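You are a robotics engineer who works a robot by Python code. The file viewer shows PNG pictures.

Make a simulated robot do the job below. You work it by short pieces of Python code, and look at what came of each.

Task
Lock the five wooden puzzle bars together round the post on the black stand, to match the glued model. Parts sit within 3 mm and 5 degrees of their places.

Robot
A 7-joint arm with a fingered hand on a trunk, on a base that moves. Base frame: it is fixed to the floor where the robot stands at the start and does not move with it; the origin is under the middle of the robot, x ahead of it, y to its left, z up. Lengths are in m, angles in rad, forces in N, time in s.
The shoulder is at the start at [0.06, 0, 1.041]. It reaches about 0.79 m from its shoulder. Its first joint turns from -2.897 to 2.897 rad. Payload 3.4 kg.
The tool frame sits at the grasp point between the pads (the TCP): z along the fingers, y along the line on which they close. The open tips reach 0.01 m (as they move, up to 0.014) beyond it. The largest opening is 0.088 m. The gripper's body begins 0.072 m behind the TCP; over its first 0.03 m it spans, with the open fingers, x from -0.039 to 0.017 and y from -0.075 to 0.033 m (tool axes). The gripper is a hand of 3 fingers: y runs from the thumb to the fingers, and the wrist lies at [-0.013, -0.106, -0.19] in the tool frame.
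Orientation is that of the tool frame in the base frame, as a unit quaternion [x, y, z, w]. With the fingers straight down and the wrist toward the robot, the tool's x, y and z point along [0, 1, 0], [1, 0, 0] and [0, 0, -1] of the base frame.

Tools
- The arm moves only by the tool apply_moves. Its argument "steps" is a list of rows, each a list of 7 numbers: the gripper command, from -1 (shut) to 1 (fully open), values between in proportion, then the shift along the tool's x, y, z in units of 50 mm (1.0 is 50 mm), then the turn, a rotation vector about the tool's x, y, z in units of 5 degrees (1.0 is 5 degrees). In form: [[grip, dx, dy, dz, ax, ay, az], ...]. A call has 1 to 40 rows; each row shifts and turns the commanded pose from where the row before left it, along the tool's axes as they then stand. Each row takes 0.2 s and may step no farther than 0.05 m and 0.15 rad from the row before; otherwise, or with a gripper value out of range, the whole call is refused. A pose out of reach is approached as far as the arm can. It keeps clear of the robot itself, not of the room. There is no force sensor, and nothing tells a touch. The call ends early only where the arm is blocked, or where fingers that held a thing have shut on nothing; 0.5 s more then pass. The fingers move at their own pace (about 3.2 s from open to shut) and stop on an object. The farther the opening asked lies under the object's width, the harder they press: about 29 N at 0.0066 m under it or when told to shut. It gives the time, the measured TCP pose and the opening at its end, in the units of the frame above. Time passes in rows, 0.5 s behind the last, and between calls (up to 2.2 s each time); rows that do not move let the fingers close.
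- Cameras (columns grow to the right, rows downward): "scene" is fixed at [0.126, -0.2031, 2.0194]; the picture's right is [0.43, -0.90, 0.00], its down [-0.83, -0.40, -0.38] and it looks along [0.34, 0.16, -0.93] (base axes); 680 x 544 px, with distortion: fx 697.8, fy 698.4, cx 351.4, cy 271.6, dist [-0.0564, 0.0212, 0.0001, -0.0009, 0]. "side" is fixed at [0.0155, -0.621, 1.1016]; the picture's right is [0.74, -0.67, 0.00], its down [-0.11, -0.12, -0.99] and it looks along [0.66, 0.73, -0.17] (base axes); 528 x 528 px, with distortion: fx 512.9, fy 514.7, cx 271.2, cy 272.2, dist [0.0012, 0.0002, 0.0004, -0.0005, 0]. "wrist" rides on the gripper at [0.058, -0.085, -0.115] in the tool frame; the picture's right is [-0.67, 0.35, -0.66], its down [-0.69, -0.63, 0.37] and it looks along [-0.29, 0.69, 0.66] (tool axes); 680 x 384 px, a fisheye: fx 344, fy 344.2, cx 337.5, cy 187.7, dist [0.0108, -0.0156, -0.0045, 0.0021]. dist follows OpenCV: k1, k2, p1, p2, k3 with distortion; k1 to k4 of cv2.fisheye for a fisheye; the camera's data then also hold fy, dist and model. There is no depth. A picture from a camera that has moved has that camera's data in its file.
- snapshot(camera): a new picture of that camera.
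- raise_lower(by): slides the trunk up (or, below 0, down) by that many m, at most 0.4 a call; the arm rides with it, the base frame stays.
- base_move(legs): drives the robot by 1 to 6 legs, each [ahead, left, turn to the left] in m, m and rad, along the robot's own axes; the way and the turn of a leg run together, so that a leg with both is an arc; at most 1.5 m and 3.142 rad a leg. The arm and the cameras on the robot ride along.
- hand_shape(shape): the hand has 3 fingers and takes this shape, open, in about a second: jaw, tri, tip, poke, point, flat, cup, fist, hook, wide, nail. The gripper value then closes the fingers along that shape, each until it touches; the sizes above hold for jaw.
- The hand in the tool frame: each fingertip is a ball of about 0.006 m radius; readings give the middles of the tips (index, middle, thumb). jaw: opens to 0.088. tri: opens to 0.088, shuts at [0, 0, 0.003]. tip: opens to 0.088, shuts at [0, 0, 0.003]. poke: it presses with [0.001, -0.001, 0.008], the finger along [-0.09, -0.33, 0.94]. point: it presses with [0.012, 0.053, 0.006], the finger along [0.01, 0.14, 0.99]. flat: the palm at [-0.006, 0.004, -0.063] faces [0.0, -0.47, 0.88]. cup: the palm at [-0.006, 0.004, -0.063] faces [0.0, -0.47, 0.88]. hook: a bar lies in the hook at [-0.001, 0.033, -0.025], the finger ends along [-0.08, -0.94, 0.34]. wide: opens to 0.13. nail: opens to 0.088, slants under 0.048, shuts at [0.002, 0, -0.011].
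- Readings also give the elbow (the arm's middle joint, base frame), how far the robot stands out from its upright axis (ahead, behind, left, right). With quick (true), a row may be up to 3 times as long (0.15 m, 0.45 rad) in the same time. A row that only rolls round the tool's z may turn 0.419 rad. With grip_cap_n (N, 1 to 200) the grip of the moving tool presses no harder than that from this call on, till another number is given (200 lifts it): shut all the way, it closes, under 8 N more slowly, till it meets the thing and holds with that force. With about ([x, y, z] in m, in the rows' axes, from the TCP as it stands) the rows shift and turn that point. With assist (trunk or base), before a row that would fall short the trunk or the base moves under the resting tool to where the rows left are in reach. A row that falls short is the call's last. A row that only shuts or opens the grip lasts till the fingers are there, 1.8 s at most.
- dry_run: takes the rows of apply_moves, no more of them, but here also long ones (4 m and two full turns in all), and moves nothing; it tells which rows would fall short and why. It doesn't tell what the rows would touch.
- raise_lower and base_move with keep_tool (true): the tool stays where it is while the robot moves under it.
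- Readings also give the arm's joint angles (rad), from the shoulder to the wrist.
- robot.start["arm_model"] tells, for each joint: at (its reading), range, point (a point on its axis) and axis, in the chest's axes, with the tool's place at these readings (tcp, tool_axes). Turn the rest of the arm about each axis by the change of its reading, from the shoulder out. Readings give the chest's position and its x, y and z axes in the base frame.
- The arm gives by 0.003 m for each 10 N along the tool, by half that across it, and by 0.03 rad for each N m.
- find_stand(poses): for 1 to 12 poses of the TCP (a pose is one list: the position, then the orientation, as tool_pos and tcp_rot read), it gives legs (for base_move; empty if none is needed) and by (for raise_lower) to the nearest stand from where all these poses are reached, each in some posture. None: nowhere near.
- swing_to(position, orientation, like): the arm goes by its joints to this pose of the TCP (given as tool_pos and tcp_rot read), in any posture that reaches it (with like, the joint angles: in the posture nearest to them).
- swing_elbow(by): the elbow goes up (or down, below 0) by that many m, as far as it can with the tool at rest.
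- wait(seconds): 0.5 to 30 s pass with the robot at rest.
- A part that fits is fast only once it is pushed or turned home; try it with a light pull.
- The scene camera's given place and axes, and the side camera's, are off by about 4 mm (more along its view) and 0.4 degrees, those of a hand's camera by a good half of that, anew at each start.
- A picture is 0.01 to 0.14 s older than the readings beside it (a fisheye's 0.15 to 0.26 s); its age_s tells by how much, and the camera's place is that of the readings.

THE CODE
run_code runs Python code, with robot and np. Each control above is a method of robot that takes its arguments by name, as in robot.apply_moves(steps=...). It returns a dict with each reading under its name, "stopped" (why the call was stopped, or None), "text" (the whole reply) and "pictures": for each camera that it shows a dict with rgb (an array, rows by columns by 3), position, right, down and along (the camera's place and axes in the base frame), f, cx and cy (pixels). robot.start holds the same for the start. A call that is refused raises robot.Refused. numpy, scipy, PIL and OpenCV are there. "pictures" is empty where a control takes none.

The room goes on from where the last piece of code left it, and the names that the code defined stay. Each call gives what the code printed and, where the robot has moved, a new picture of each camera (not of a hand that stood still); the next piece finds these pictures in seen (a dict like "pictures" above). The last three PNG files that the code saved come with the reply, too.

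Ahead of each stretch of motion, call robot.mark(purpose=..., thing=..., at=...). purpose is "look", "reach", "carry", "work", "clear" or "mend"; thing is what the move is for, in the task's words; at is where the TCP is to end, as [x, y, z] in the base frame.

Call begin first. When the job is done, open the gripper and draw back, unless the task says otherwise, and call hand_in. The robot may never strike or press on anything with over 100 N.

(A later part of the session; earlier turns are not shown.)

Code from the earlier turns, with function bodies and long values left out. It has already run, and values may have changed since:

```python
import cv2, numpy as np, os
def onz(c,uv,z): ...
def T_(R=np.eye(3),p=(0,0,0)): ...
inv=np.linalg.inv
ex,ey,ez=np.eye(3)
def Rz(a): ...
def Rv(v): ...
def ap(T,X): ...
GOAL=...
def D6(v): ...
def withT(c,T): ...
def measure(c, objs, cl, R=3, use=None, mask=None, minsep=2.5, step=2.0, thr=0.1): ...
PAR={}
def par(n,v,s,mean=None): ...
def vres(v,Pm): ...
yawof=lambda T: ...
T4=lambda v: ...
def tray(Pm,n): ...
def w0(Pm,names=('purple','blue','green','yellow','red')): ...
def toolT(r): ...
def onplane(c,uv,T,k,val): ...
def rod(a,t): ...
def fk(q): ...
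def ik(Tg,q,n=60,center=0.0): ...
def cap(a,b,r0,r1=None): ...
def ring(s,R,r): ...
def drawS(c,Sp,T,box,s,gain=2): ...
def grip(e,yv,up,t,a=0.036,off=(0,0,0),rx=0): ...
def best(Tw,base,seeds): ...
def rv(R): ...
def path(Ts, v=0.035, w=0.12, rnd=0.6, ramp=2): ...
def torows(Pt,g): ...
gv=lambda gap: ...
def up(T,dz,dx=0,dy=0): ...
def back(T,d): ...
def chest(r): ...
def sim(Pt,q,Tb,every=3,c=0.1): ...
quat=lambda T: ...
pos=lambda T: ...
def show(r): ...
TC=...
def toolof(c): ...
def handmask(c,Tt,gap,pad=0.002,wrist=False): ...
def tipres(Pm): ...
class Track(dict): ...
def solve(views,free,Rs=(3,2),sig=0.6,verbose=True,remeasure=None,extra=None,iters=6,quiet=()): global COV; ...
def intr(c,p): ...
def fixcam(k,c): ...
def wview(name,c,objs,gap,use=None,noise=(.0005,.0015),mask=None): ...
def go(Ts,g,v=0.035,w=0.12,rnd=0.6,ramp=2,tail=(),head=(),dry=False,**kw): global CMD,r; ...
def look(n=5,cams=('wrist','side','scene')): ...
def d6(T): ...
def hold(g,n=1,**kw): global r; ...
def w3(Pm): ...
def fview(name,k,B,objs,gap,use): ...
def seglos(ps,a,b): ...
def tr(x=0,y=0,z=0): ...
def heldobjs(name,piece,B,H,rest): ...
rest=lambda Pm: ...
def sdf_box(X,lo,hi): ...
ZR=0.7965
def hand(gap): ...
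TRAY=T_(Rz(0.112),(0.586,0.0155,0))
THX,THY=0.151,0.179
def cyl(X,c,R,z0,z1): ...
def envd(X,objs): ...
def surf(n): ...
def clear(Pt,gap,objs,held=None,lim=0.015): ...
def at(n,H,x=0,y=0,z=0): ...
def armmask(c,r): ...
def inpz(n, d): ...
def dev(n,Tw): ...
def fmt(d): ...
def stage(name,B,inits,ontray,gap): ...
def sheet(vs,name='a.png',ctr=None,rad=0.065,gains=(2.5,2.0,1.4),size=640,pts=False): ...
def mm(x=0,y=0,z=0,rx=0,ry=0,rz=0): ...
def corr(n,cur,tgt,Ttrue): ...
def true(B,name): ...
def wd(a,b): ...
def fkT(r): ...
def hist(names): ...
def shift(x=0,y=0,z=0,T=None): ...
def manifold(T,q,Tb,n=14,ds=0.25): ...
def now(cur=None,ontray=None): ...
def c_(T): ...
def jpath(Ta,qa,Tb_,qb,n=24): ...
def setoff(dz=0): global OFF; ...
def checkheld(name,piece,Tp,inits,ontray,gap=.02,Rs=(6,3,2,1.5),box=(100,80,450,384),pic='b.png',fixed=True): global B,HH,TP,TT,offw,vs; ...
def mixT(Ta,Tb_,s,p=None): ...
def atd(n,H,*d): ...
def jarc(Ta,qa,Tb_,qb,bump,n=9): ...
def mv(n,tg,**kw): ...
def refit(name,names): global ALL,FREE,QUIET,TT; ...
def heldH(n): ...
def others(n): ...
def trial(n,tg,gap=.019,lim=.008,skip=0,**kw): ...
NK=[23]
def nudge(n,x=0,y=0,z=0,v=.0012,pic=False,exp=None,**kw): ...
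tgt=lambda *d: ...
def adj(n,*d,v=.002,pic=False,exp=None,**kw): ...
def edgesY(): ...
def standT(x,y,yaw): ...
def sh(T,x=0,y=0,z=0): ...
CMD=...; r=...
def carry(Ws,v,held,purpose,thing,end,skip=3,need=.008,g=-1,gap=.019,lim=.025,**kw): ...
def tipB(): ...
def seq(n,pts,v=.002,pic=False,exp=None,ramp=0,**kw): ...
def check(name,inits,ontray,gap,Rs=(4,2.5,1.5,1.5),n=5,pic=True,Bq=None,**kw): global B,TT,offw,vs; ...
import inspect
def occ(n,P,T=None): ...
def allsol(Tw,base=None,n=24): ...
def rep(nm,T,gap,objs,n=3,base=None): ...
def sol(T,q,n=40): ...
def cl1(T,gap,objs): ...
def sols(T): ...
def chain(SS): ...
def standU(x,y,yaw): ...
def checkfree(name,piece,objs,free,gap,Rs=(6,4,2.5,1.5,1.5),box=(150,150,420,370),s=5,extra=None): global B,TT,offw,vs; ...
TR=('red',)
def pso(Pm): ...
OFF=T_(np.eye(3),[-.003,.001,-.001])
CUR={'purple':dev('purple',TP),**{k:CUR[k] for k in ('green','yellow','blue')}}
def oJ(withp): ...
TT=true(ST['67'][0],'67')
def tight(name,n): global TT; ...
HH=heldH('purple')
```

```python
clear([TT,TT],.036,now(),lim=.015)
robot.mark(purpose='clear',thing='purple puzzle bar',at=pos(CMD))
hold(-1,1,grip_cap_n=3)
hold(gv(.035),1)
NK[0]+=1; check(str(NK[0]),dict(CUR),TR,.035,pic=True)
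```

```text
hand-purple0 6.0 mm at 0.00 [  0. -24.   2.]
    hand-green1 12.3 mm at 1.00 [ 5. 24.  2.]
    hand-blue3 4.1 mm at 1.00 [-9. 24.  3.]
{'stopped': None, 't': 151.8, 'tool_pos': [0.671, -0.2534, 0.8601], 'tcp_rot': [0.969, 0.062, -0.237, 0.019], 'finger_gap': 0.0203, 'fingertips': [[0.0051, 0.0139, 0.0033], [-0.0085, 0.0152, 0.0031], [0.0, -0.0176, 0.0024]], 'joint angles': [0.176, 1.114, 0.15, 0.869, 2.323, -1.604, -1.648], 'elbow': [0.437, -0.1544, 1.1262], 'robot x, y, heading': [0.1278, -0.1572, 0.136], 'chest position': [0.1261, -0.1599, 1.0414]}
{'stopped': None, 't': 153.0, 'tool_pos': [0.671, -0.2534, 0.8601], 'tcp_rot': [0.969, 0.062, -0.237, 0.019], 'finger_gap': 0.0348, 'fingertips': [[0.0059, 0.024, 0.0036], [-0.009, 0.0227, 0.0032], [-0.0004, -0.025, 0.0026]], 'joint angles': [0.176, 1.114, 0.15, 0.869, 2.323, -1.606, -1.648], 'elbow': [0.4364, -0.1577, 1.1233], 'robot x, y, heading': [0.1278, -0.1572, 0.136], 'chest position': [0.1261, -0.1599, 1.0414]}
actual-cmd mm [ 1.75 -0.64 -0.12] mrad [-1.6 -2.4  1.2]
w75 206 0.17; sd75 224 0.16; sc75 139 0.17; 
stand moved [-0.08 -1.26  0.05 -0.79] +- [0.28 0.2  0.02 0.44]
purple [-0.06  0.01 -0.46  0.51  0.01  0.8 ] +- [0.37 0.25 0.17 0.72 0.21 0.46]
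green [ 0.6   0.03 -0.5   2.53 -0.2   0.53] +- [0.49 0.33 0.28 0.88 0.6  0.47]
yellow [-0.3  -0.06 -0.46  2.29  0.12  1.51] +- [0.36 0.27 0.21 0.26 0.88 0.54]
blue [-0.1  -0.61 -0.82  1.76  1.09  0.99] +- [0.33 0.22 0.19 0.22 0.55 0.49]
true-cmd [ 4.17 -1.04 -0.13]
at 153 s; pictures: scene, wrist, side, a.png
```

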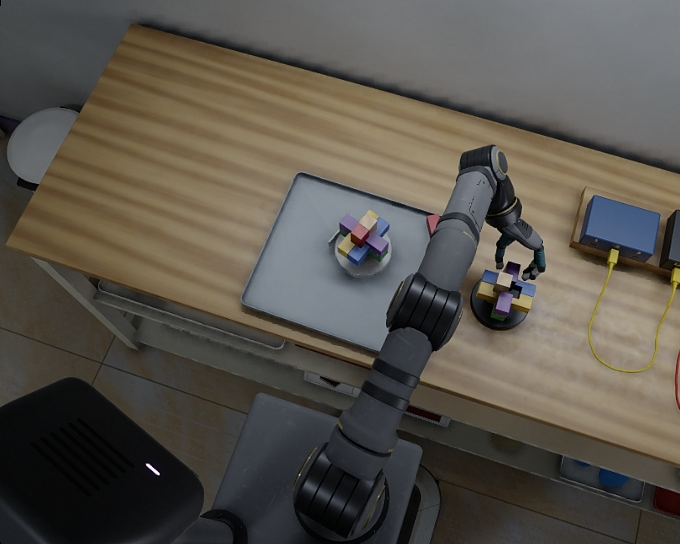

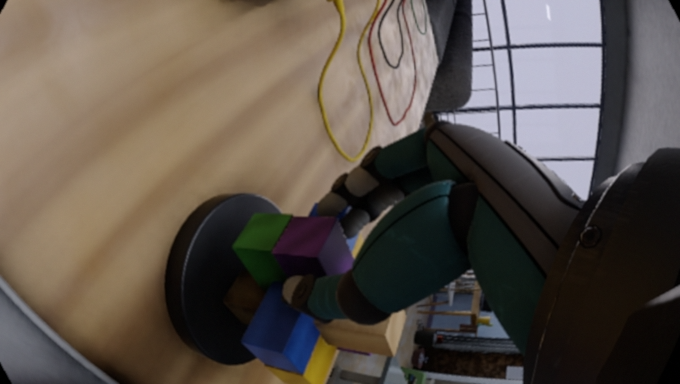

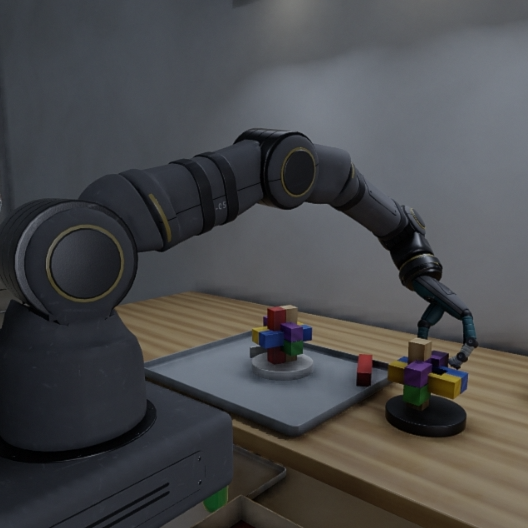

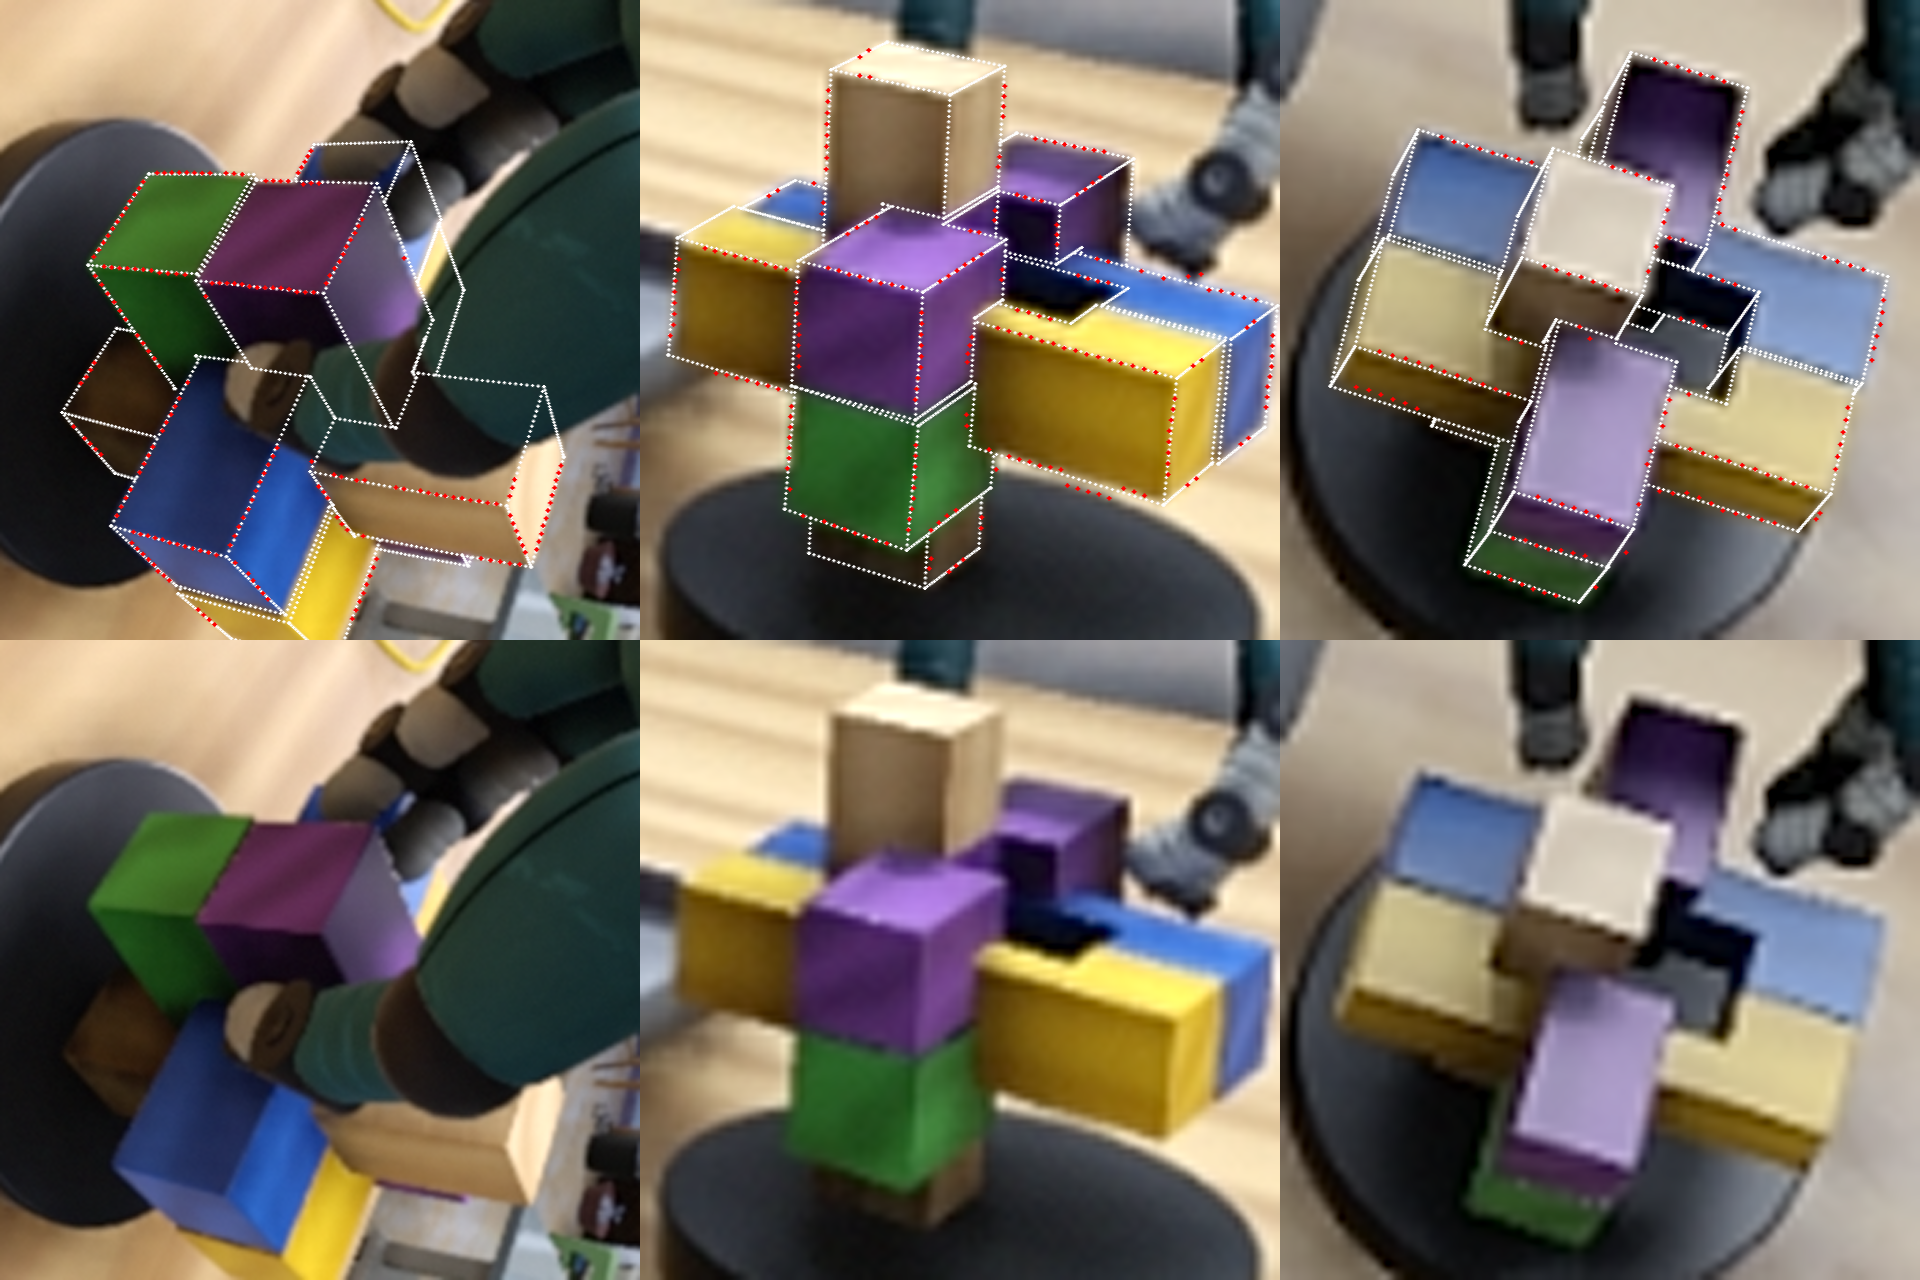

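```python
Cb=chest(r); q0=np.array(r['joint angles']); RT=tray(PAR,'red'); print(PAR['red'])
PZw=T4(PAR['PZ'])
def redgoal(k): return GOAL['red']@T_(Rv([k*np.pi/2,0,0]),(0,0,0))
obR=[o for o in now() if not(o[0]=='red' and np.allclose(o[1],RT))]
def cl2(T,gap,objs):
    Sp=hand(gap); D=envd(ap(T,Sp[:,:3]),objs); k=min(D,key=lambda k:(D[k]-Sp[:,3]).min() if k not in('floor','table') else 1); d=D[k]-Sp[:,3]; return '%.1f %s %s'%(d.min()*1e3,k,np.round(Sp[d.argmin(),:3]*1e3))
for e,ts in ((-1,(30,38,45)),(1,(15,25))):
  for t in ts:
    for a in (.036,.031,.026):
        G=grip(e,-ey,ez,t,a=a,off=(0,0,.0015)); Tp=RT@tr(0,1.5,0)@G
        qp,mp=sol(Tp,[0,.9,.2,1.4,2,-1.3,-.5])
        # placing: gripped end up, tool y=+X
        Rw=np.c_[e*ez,-ex,np.cross(e*ez,-ex)]; Tl=PZw@T_(Rw,(0,-.012,0))@G; ql,ml=max([sol(Tl,s) for s in ([0,.7,.2,1.8,1.5,-1,-2],[0,.7,0,1.8,-1.5,-1,2],[0,.7,0,1.8,1.5,1,-1.5])],key=lambda x:x[1])
        print(e,t,a,'pick %.2f'%mp,qp.round(1),cl2(Tp,.03,obR),'| place %.2f'%ml,ql.round(1),cl2(Tl,.02,obR),'/ open',cl2(Tl,.034,obR))
```

```text
[ 0.6972 -0.1042  0.634 ]
-1 30 0.036 pick 0.47 [ 0.1  0.6  0.1  2.1  0.9 -0.5  0.2] -5.7 rim [-11.  27.  -3.] | place 0.40 [-0.8  0.8 -0.9  2.2 -2.   0.5  1.8] 1.2 post4 [ 6. 18. -0.] / open 1.2 purple0 [ 5. 23.  2.]
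-1 30 0.031 pick 0.49 [ 0.1  0.7  0.1  2.1  0.9 -0.5  0.2] -4.5 rim [-12.  29.  -4.] | place 0.41 [-0.8  0.8 -0.8  2.2 -2.   0.5  1.8] -3.8 purple0 [ 5. 16.  2.] / open -3.8 purple0 [ 5. 23.  2.]
-1 30 0.026 pick 0.51 [ 0.1  0.7  0.1  2.1  0.9 -0.5  0.2] -3.7 rim [-12.  29.  -4.] | place 0.41 [-0.7  0.8 -0.8  2.2 -2.   0.5  1.8] -8.8 purple0 [ 5. 16.  2.] / open -8.8 purple0 [ 5. 23.  2.]
-1 38 0.036 pick 0.41 [ 0.2  0.7  0.2  2.2  0.6 -0.6  0.6] -6.9 rim [-11.  27.  -3.] | place 0.39 [-0.6  0.6 -0.7  2.2 -2.1  0.5  1.8] 0.8 post4 [ 6. 18. -0.] / open 1.9 purple0 [ 5. 23.  2.]
-1 38 0.031 pick 0.43 [ 0.2  0.7  0.2  2.1  0.6 -0.6  0.6] -6.2 rim [-12.  29.  -4.] | place 0.40 [-0.6  0.6 -0.7  2.2 -2.1  0.5  1.8] -3.1 purple0 [ 5. 16.  2.] / open -3.1 purple0 [ 5. 23.  2.]
-1 38 0.026 pick 0.44 [ 0.2  0.7  0.2  2.1  0.6 -0.6  0.6] -5.3 rim [-12.  31.  -6.] | place 0.40 [-0.5  0.6 -0.7  2.2 -2.1  0.5  1.8] -8.1 purple0 [ 5. 16.  2.] / open -8.1 purple0 [ 5. 23.  2.]
-1 45 0.036 pick 0.37 [ 0.2  0.7  0.2  2.2  0.4 -0.8  0.8] -7.7 rim [-12.  29.  -4.] | place 0.40 [-0.4  0.5 -0.6  2.2 -2.1  0.4  1.7] 0.6 post4 [ 5. 16.  2.] / open 2.5 purple0 [ 5. 23.  2.]
-1 45 0.031 pick 0.39 [ 0.2  0.7  0.2  2.2  0.4 -0.8  0.8] -7.0 rim [-12.  29.  -4.] | place 0.40 [-0.3  0.5 -0.5  2.2 -2.1  0.4  1.7] -2.5 purple0 [ 5. 16.  2.] / open -2.5 purple0 [ 5. 23.  2.]
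-1 45 0.026 pick 0.41 [ 0.2  0.7  0.2  2.2  0.4 -0.8  0.8] -6.9 rim [-12.  31.  -6.] | place 0.40 [-0.3  0.5 -0.5  2.2 -2.1  0.4  1.7] -7.5 purple0 [ 5. 16.  2.] / open -7.5 purple0 [ 5. 23.  2.]
1 15 0.036 pick 0.61 [ 0.1  1.3  0.6  0.9  1.8 -1.4 -1.5] -3.5 rim [ 6. 22. -0.] | place 0.59 [ 1.   1.1  0.3  1.3  1.1  1.4 -0.9] 1.1 purple0 [-9. 16.  3.] / open 1.1 purple0 [-9. 23.  3.]
1 15 0.031 pick 0.62 [ 0.1  1.2  0.6  1.   1.8 -1.4 -1.5] -0.2 rim [ 6. 24. -2.] | place 0.59 [ 1.   1.2  0.2  1.2  1.1  1.4 -0.9] -2.2 purple0 [-9. 16.  3.] / open -2.1 purple0 [-9. 23.  3.]
1 15 0.026 pick 0.63 [ 0.1  1.2  0.6  1.   1.8 -1.4 -1.5] 3.0 rim [ 7. 25. -5.] | place 0.59 [ 1.   1.2  0.2  1.2  1.1  1.4 -1. ] -2.3 purple0 [-9. 16.  3.] / open -2.2 purple0 [-9. 23.  3.]
1 25 0.036 pick 0.36 [-0.1  1.5  0.6  0.4  1.8 -1.6 -1.8] -4.5 rim [ 6. 24. -2.] | place 0.65 [ 0.9  1.   0.1  1.3  1.1  1.4 -1. ] 2.1 purple0 [-9. 16.  3.] / open 2.1 purple0 [-9. 23.  3.]
1 25 0.031 pick 0.43 [-0.1  1.4  0.6  0.5  1.8 -1.6 -1.7] -1.9 rim [ 7. 25. -5.] | place 0.65 [ 0.9  1.   0.1  1.3  1.1  1.4 -1. ] -0.9 purple0 [-9. 16.  3.] / open -0.9 purple0 [-9. 23.  3.]
1 25 0.026 pick 0.45 [-0.   1.4  0.6  0.6  1.9 -1.6 -1.7] 0.9 rim [ 7. 26. -7.] | place 0.65 [ 0.9  1.   0.1  1.3  1.1  1.4 -1.1] -1.1 purple0 [-9. 16.  3.] / open -1.0 purple0 [-9. 23.  3.]
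at 153 s; pictures: none, as the robot has not moved
```

```python
setoff(); Ta=sh(TT,4,0,20); Tb=sh(TT,5,6,48)
Pt=path([CMD]+[c_(T) for T in (Ta,Tb)],[.009,.016],.13,.5,1); txt=robot.dry_run(steps=torows(Pt,gv(.035)))['text']; print(txt)
cm=clear([inv(OFF)@T for T in Pt],.035,now(),lim=.02)
if cm>.0035 and txt.startswith('every'):
    robot.mark(purpose='clear',thing='purple puzzle bar',at=pos(c_(Tb)))
    go([c_(Ta),c_(Tb)],gv(.035),v=[.009,.016],rnd=.5,ramp=1,grip_cap_n=15)
    NK[0]+=1; check(str(NK[0]),dict(CUR),TR,.035,pic=True,Rs=(6,4,2.5,1.5,1.5))
```

```text
every row is in reach
fingertips at the last pose, as now bent (base frame): [[0.682, -0.27, 0.903], [0.669, -0.27, 0.91], [0.671, -0.222, 0.907]]
    hand-purple0 5.3 mm at 0.00 [  0. -24.   2.]
    hand-green1 12.0 mm at 0.00 [ 5. 24.  2.]
    hand-blue3 4.3 mm at 0.00 [-9. 24.  3.]
{'stopped': None, 't': 154.8, 'tool_pos': [0.6757, -0.2467, 0.9103], 'tcp_rot': [0.969, 0.062, -0.237, 0.019], 'finger_gap': 0.0349, 'fingertips': [[0.0059, 0.024, 0.0036], [-0.009, 0.0227, 0.0032], [-0.0004, -0.025, 0.0026]], 'joint angles': [0.166, 1.063, 0.166, 0.801, 2.316, -1.703, -1.714], 'elbow': [0.4252, -0.1554, 1.1374], 'robot x, y, heading': [0.1278, -0.1572, 0.136], 'chest position': [0.1261, -0.1599, 1.0414]}
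actual-cmd mm [ 1.68 -0.69 -0.66] mrad [ 0.  -2.  -2.1]
w76 337 0.16; sd76 270 0.12; sc76 141 0.11; 
stand moved [-0.21 -1.32  0.05 -0.73] +- [0.22 0.16 0.02 0.43]
purple [ 0.22 -0.05 -0.62  0.16  0.08  0.72] +- [0.27 0.17 0.15 0.51 0.23 0.45]
green [ 0.6  -0.08 -0.31  2.13 -0.42  0.33] +- [0.4  0.29 0.31 0.99 0.64 0.46]
yellow [ 0.32 -0.17 -0.83  1.6  -0.04  0.68] +- [0.27 0.2  0.14 0.21 0.63 0.51]
blue [-0.07 -0.57 -0.8   1.84  0.38  0.56] +- [0.24 0.2  0.18 0.25 0.55 0.47]
true-cmd [ 3.9  -0.4   0.08]
at 155 s; pictures: scene, wrist, side, a.png
```

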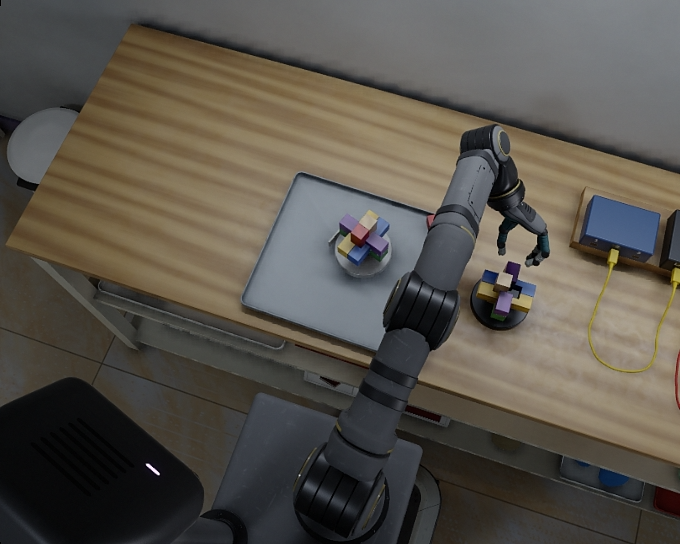

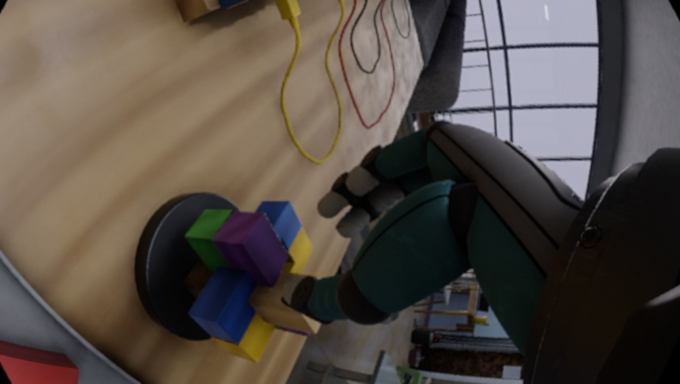

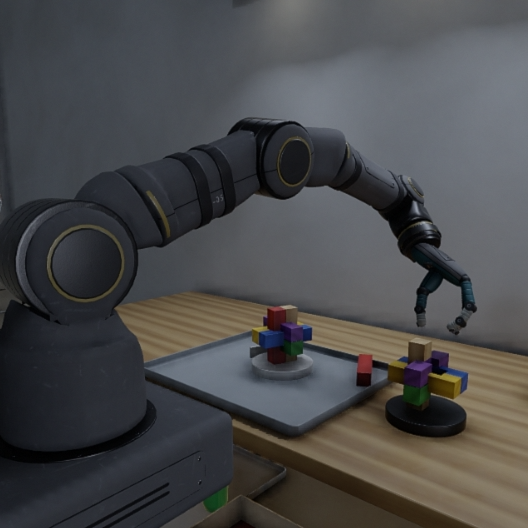

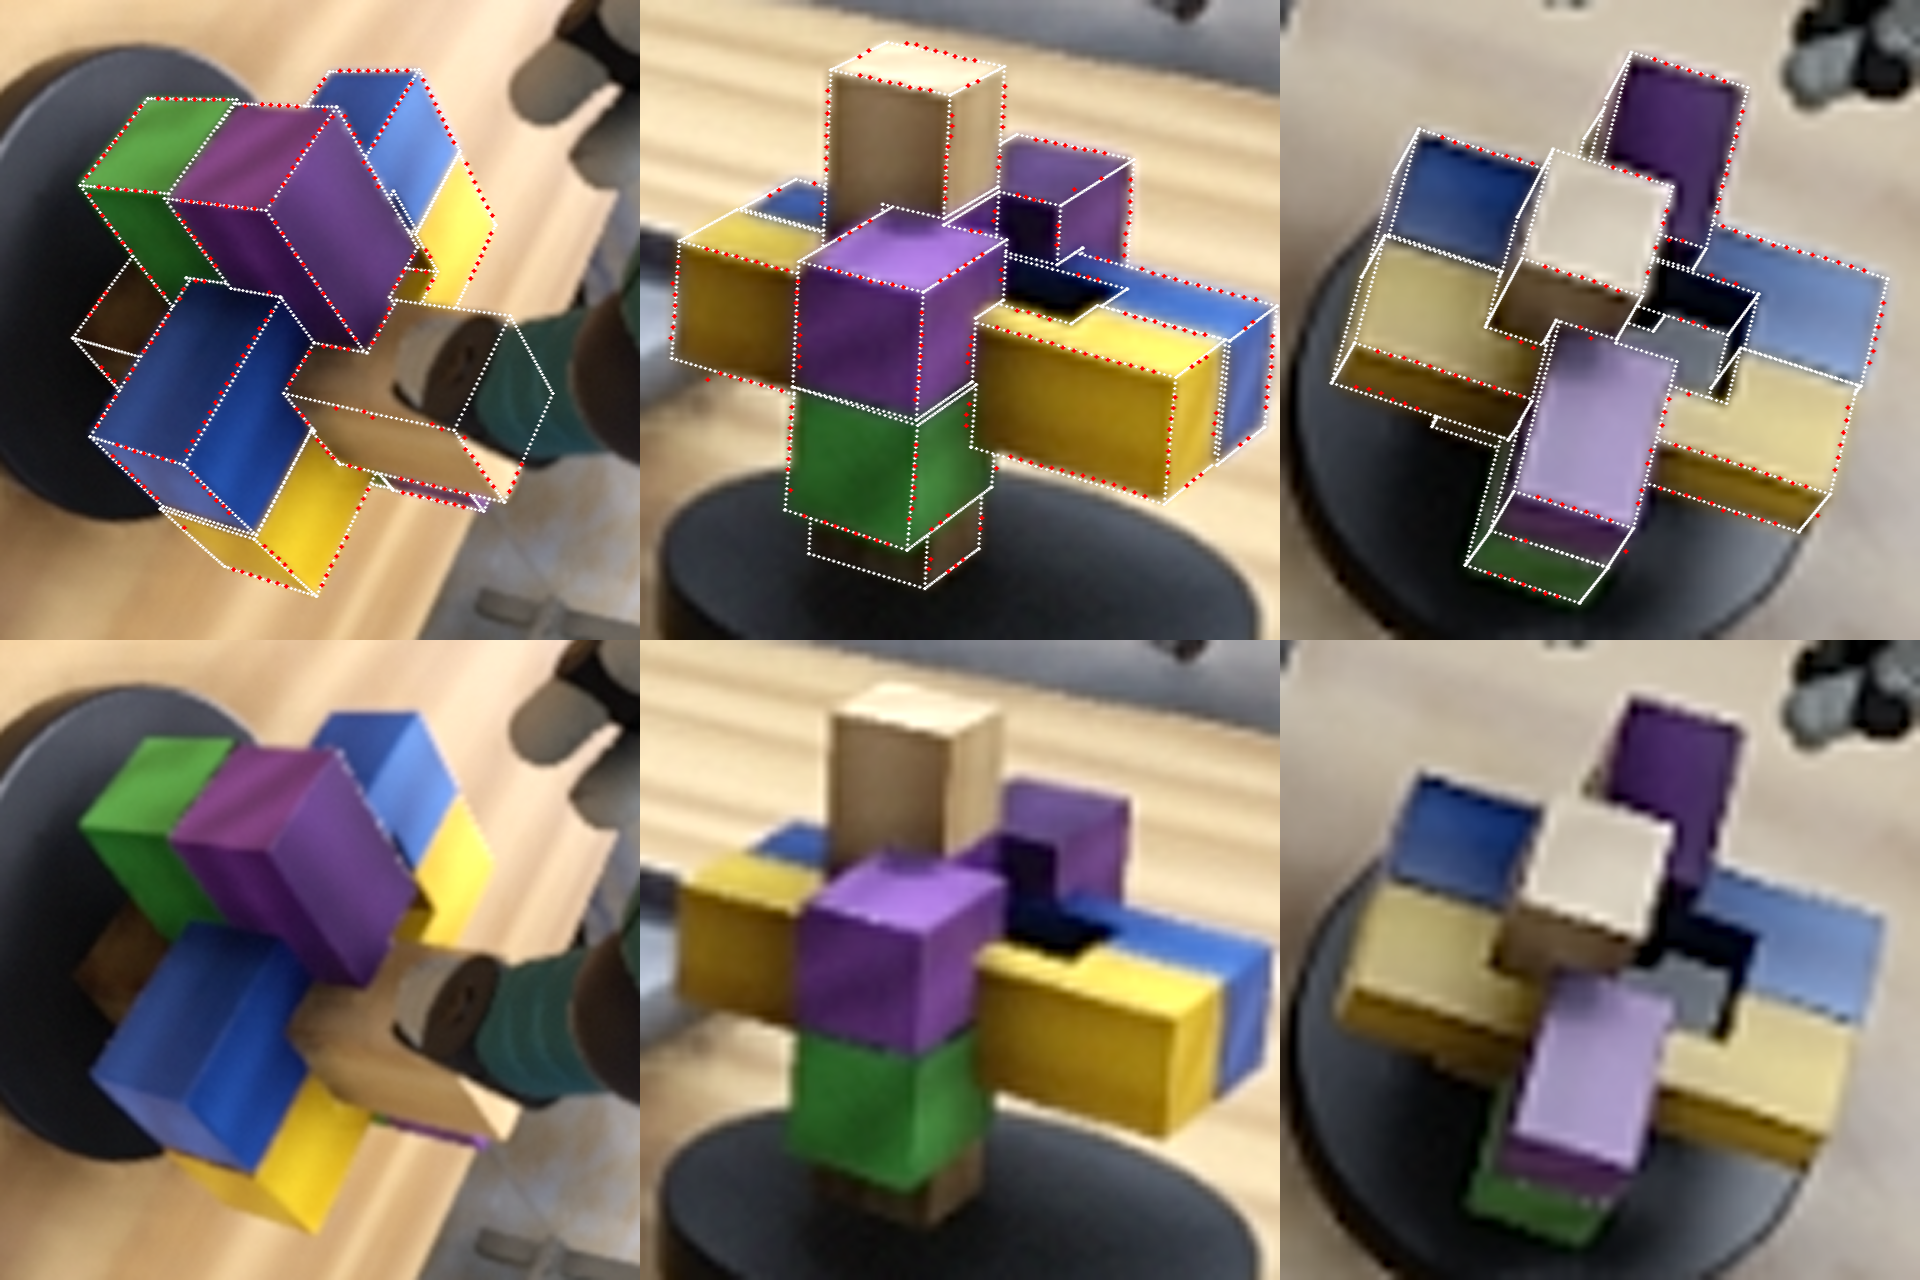

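```python
Cb=chest(r); q0=np.array(r['joint angles']); RT=tray(PAR,'red')
GR=grip(-1,-ey,ez,38,a=.0375,off=(0,0,.0003))
MT=np.array([-.009,.0235,.003])
def pushT(p,yaw):
    R=Rz(yaw)@GR[:3,:3]; return T_(R,np.array(p)-R@MT)
def pushplan(RT):
    y0=np.arctan2(RT[1,0],RT[0,0]); p0=ap(RT,np.array([-.040,-.021,.0065])); p1=p0+Rz(y0-.17)@ey*.029
    return pushT(p0,y0-.1),pushT(p1,y0-.36)
Ps0,Ps1=pushplan(RT); Tpre=up(Ps0,.016)
obR=[o for o in now() if not(o[0]=='red' and np.allclose(o[1],RT))]
print('push'); clear([Tpre,Ps0,Ps1],.035,obR,lim=.03)
for piv,th in ((.022,.42),(.048,.295)):
    R2=RT@T_(np.eye(3),(piv,0,0))@T_(Rz(-th),(0,0,0))@T_(np.eye(3),(-piv,0,0)); print('grip',piv); clear([R2@GR]*2,.033,obR,lim=.03)
OFF=T_(np.eye(3),[-.002,.0015,-.0015]); T0=inv(OFF)@CMD
Ws=[mixT(T0,Tpre,.35,(.678,-.195,.915)),mixT(T0,Tpre,.8,(.672,-.14,.875)),Tpre]
Pt=path([CMD]+[c_(T) for T in Ws],[.03,.03,.018],.11,.7); print(len(Pt),robot.dry_run(steps=torows(Pt+[c_(Ps0),c_(Ps1)],gv(.035)))['text'])
clear([inv(OFF)@T for T in Pt],.035,now(),lim=.03); _=sim(Pt+[c_(Ps0),c_(Ps1)],q0,Cb,2)
```

```text
push
    hand-floor 12.2 mm at 1.00 [-9. 24.  3.]
    hand-rim 1.4 mm at 0.38 [-10.  25.   1.]
    hand-table 15.2 mm at 1.00 [-9. 24.  3.]
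    hand-blue3 29.9 mm at 0.38 [-14.  34. -44.]
    hand-purple9 18.2 mm at 1.00 [  -3.  -71. -104.]
    hand-green6 28.3 mm at 1.00 [  3. -32. -49.]
grip 0.022
    hand-table 4.7 mm at 0.00 [-9. 22.  3.]
    hand-floor 1.7 mm at 0.00 [-9. 22.  3.]
    hand-rim 7.2 mm at 0.00 [-14.  36. -18.]
    hand-post5 28.0 mm at 0.00 [  58.  -88. -118.]
    hand-purple9 17.8 mm at 0.00 [  -3.  -71. -104.]
    hand-red10 28.2 mm at 0.00 [  58.  -88. -118.]
grip 0.048
    hand-table 4.7 mm at 1.00 [-9. 22.  3.]
    hand-floor 1.7 mm at 1.00 [-9. 22.  3.]
    hand-rim 5.4 mm at 1.00 [-14.  36. -18.]
15 every row is in reach
fingertips at the last pose, as now bent (base frame): [[0.675, -0.115, 0.809], [0.663, -0.118, 0.8], [0.656, -0.07, 0.806]]
    hand-post5 25.7 mm at 0.11 [-9. 24.  3.]
    hand-blue3 26.0 mm at 0.86 [-15.  40. -29.]
    hand-red4 8.2 mm at 1.00 [-9. 24.  3.]
    hand-rim 16.2 mm at 1.00 [-9. 24.  3.]
    hand-floor 28.2 mm at 1.00 [-9. 24.  3.]
0 [ 0.19  1.07  0.22  0.81  2.27 -1.71 -1.7 ] 0.0
2 [ 0.25  0.95  0.34  1.01  2.23 -1.61 -1.57] 0.0
4 [ 0.34  0.76  0.46  1.32  2.19 -1.38 -1.38] 0.0
6 [ 0.43  0.63  0.56  1.59  2.1  -1.14 -1.18] 0.0
8 [ 0.48  0.54  0.59  1.83  1.93 -0.88 -0.9 ] 0.0
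10 [ 0.44  0.5   0.53  2.02  1.59 -0.68 -0.47] 0.0
12 [ 0.39  0.57  0.46  2.13  1.08 -0.67  0.08] 0.0
14 [ 0.4   0.65  0.47  2.16  0.84 -0.75  0.29] 0.0
16 [ 0.23  0.77  0.5   2.04  1.2  -0.99  0.28] 0.0
at 155 s; pictures: scene, wrist, side
```

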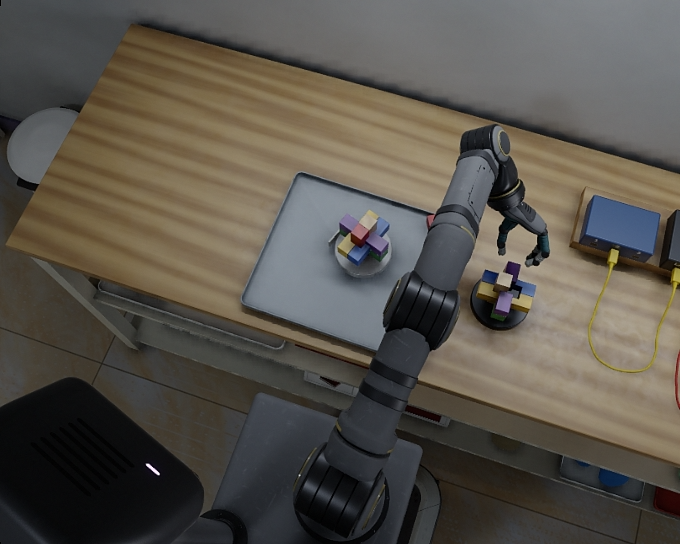

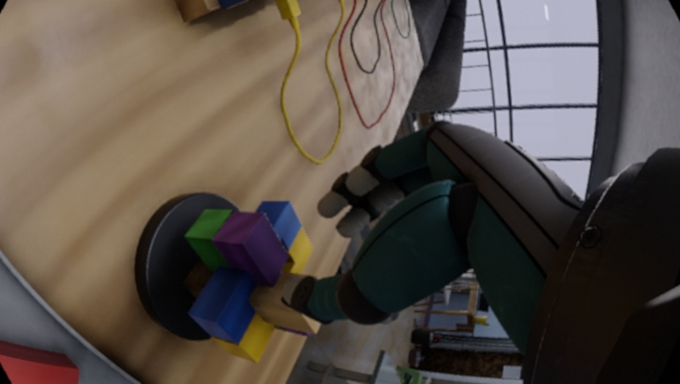

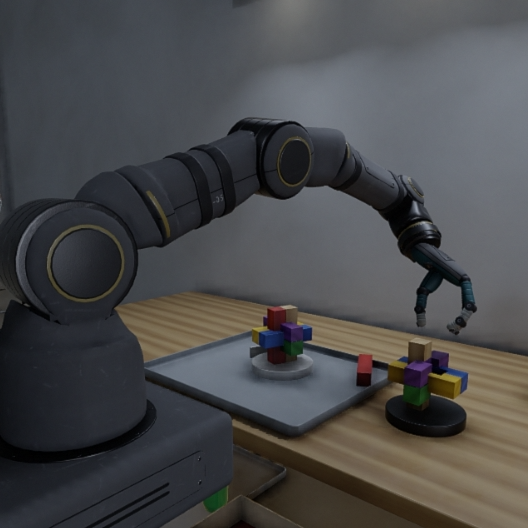

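```python
robot.mark(purpose='reach',thing='red puzzle bar',at=pos(c_(Ps0)))
go([c_(T) for T in Ws],gv(.035),v=[.03,.03,.018],w=.11,rnd=.7,tail=[gv(.035)])
def ro(Pm): return w0(Pm,('red',))+[(n,T4(Pm['PZ'])@inpz(n,d)) for n,d in CUR.items()]
par('red',PAR['red'],[.001,.001,.015]); offw=np.array([.001,-.0007,.0005])
checkfree('77','red',ro,['red'],.035,box=(130,90,450,340),s=4,extra=ap(TRAY,np.array([[x,-THY,ZR] for x in np.linspace(-.02,.14,17)]+[[THX,y,ZR] for y in np.linspace(-.17,-.07,11)])))
```

```text
{'stopped': None, 't': 158.2, 'tool_pos': [0.6691, -0.1224, 0.824], 'tcp_rot': [0.912, 0.25, 0.314, -0.087], 'finger_gap': 0.0349, 'fingertips': [[0.0059, 0.0244, 0.0041], [-0.009, 0.0227, 0.0032], [-0.0004, -0.025, 0.0026]], 'joint angles': [-0.026, 0.583, 0.01, 2.155, 0.805, -0.572, 0.538], 'elbow': [0.3548, -0.1229, 1.2381], 'robot x, y, heading': [0.1278, -0.1572, 0.136], 'chest position': [0.126, -0.1589, 1.0403]}
actual-cmd mm [ 1.27 -1.8   0.8 ] mrad [-0.3  0.6  2.2]
w77 229 0.11; sd77 40 0.15; sc77 29 0.41; 
red [ 697.53 -104.55  631.09] +- [0.3 0.1 2.2]
n_w77 [ 2.21  1.71  0.07 -1.53 -1.58 -1.47] +- [0.1 0.1 0.2 2.2 2.2 0.9]
true-cmd [ 3.67 -2.36  2.11] offw [ 2.41 -0.56  1.31] tips on piece [[-26.8, -24.4, 31.4], [-38.9, -21.6, 23.0], [-28.0, 25.3, 28.7]]
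at 158 s; pictures: scene, wrist, side, b.png
```

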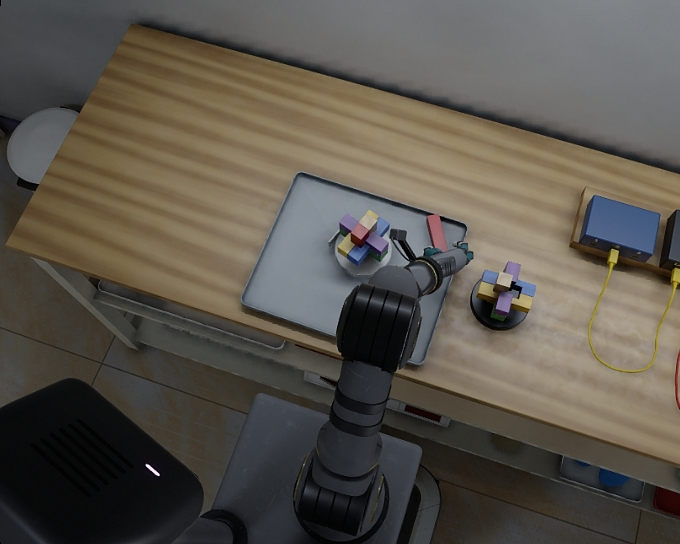

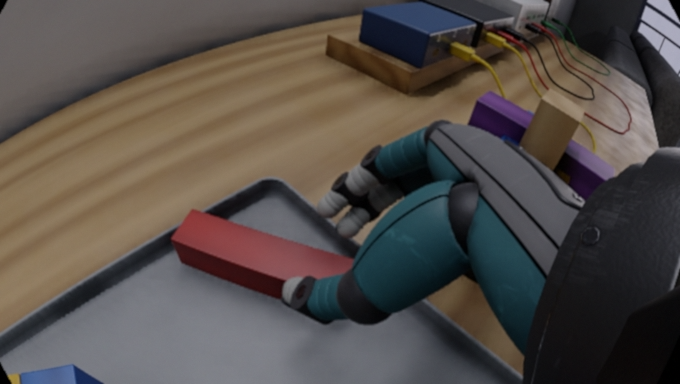

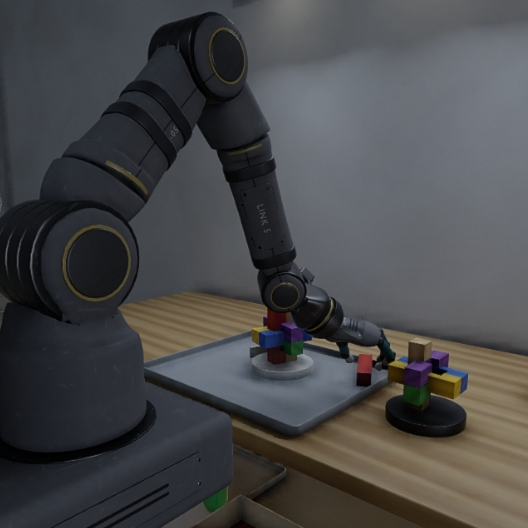

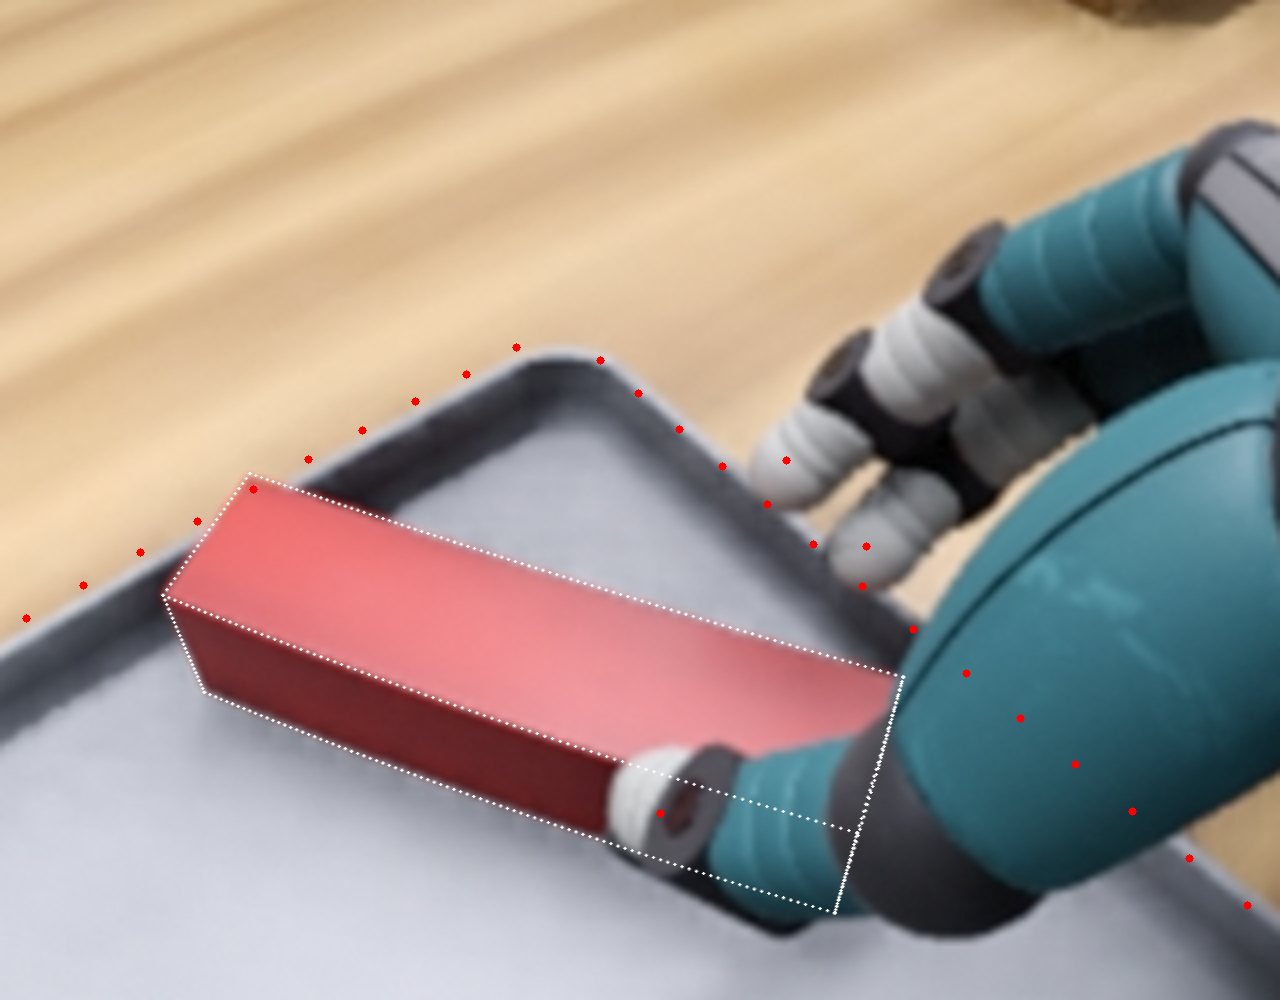

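```python
setoff(); RT=tray(PAR,'red'); y0=PAR['red'][2]; MT=np.array([-.009,.023,.003])
p0=ap(RT,np.array([-.040,-.0205,.0072])); p1=p0+Rz(y0-.08)@ey*.026-[0,0,.002]
Ps0,Ps1=pushT(p0,y0-.1),pushT(p1,y0-.33)
Pt=path([CMD,c_(Ps0),c_(Ps1)],.006,.06,.35,1); print(len(Pt),robot.dry_run(steps=torows(Pt,gv(.035)))['text'])
cm=clear([inv(OFF)@T for T in Pt],.035,obR,lim=.03)
print(np.round([ap(inv(RT)@inv(OFF)@T,MT)*1000 for T in Pt],1))
if cm>.001:
    robot.mark(purpose='reach',thing='red puzzle bar',at=pos(c_(Ps1)))
    go([c_(Ps0),c_(Ps1)],gv(.035),v=.006,w=.06,rnd=.35,ramp=1,tail=[gv(.035)])
```

```text
9 every row is in reach
fingertips at the last pose, as now bent (base frame): [[0.672, -0.118, 0.806], [0.661, -0.121, 0.798], [0.653, -0.073, 0.804]]
    hand-floor 10.9 mm at 1.00 [-9. 24.  3.]
    hand-rim 3.2 mm at 0.50 [-11.  29.  -3.]
    hand-blue3 29.7 mm at 0.00 [-14.  34. -44.]
    hand-table 13.9 mm at 1.00 [-9. 24.  3.]
    hand-purple9 22.7 mm at 1.00 [  -3.  -71. -104.]
[[-39.1 -21.8  23.1]
 [-39.3 -21.6  20.2]
 [-39.6 -21.1  14.4]
 [-39.9 -20.3   8.9]
 [-39.7 -16.    6.9]
 [-39.2 -10.    6.4]
 [-38.7  -3.9   5.9]
 [-38.2   2.3   5.4]
 [-37.9   5.4   5.2]]
{'stopped': None, 't': 160.3, 'tool_pos': [0.6588, -0.0981, 0.8062], 'tcp_rot': [0.934, 0.143, 0.323, -0.049], 'finger_gap': 0.0349, 'fingertips': [[0.0059, 0.0244, 0.0041], [-0.009, 0.0227, 0.0032], [-0.0004, -0.025, 0.0026]], 'joint angles': [-0.173, 0.677, 0.045, 2.073, 1.265, -0.735, 0.417], 'elbow': [0.3665, -0.0946, 1.2221], 'robot x, y, heading': [0.1278, -0.1572, 0.136], 'chest position': [0.126, -0.1588, 1.0403]}
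at 160 s; pictures: scene, wrist, side
```

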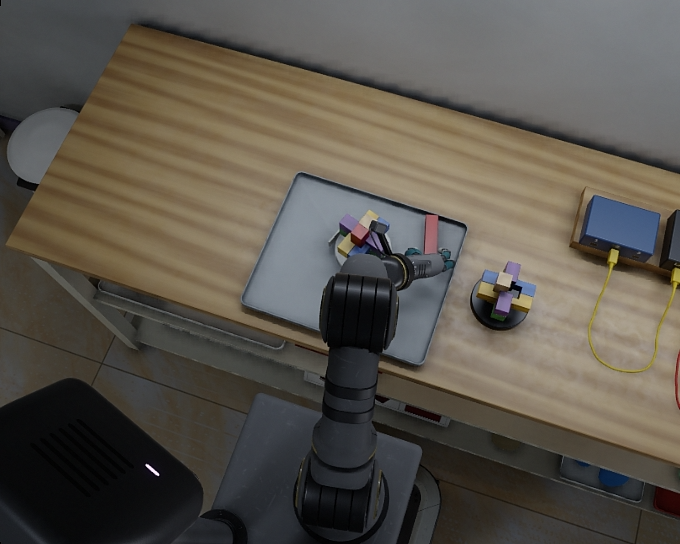

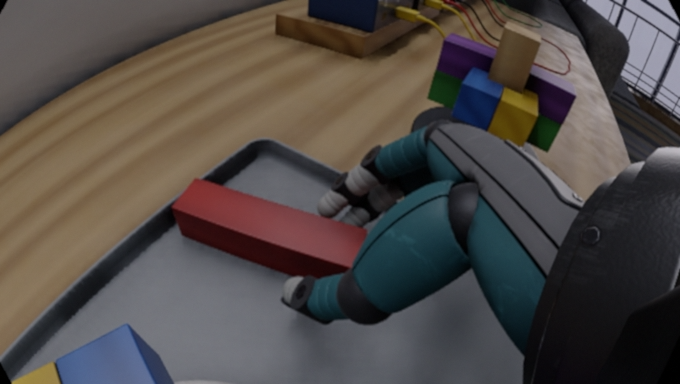

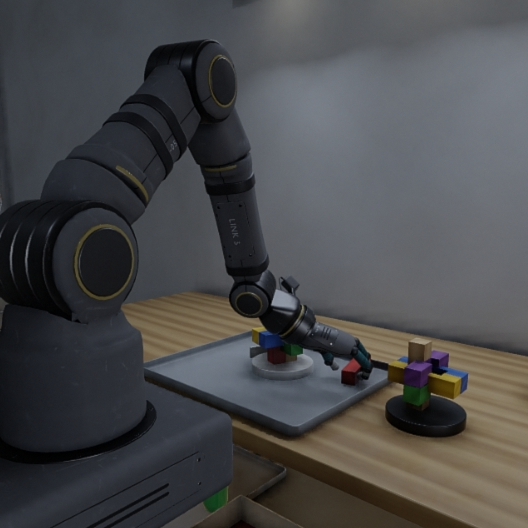

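```python
Bq=look(1); c=intr(withT(Bq['wrist'],up(Bq['T'],offw[2],offw[0],offw[1])@TC@D6(PAR['wrist'])),PAR['i_wrist'])
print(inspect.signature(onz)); zt=PAR['zb'][0]+.01175
P_=onz(c,np.array([[197,179.5],[172.5,207],[365,229]]),zt); print(P_)
dv=P_[0]-P_[2]; yw=np.arctan2(dv[1],dv[0]); ctr=(P_[0]+P_[1])/2-Rz(yw)@ex*.04775; print(ctr,yw)
par('red',[ctr[0],ctr[1],yw],[.004,.004,.08])
checkfree('78','red',ro,['red'],.035,box=(130,90,450,340),s=4)
RT=tray(PAR,'red'); clear([RT@GR]*2,.035,obR,lim=.03)
```

```text
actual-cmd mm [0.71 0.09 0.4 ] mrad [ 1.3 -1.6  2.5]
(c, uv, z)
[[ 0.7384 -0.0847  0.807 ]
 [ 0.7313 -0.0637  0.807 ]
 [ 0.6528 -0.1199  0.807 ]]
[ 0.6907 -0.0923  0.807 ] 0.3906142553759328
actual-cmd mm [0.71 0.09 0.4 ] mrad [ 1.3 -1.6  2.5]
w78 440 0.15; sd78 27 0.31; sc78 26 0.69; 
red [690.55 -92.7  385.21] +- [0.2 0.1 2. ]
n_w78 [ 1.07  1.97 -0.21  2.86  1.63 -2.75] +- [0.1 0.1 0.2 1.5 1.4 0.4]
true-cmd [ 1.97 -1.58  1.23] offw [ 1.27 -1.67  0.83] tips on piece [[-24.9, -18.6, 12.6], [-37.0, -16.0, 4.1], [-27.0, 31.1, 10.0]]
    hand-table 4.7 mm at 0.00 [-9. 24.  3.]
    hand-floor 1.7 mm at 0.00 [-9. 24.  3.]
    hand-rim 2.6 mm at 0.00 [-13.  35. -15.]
at 160 s; pictures: b.png
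```

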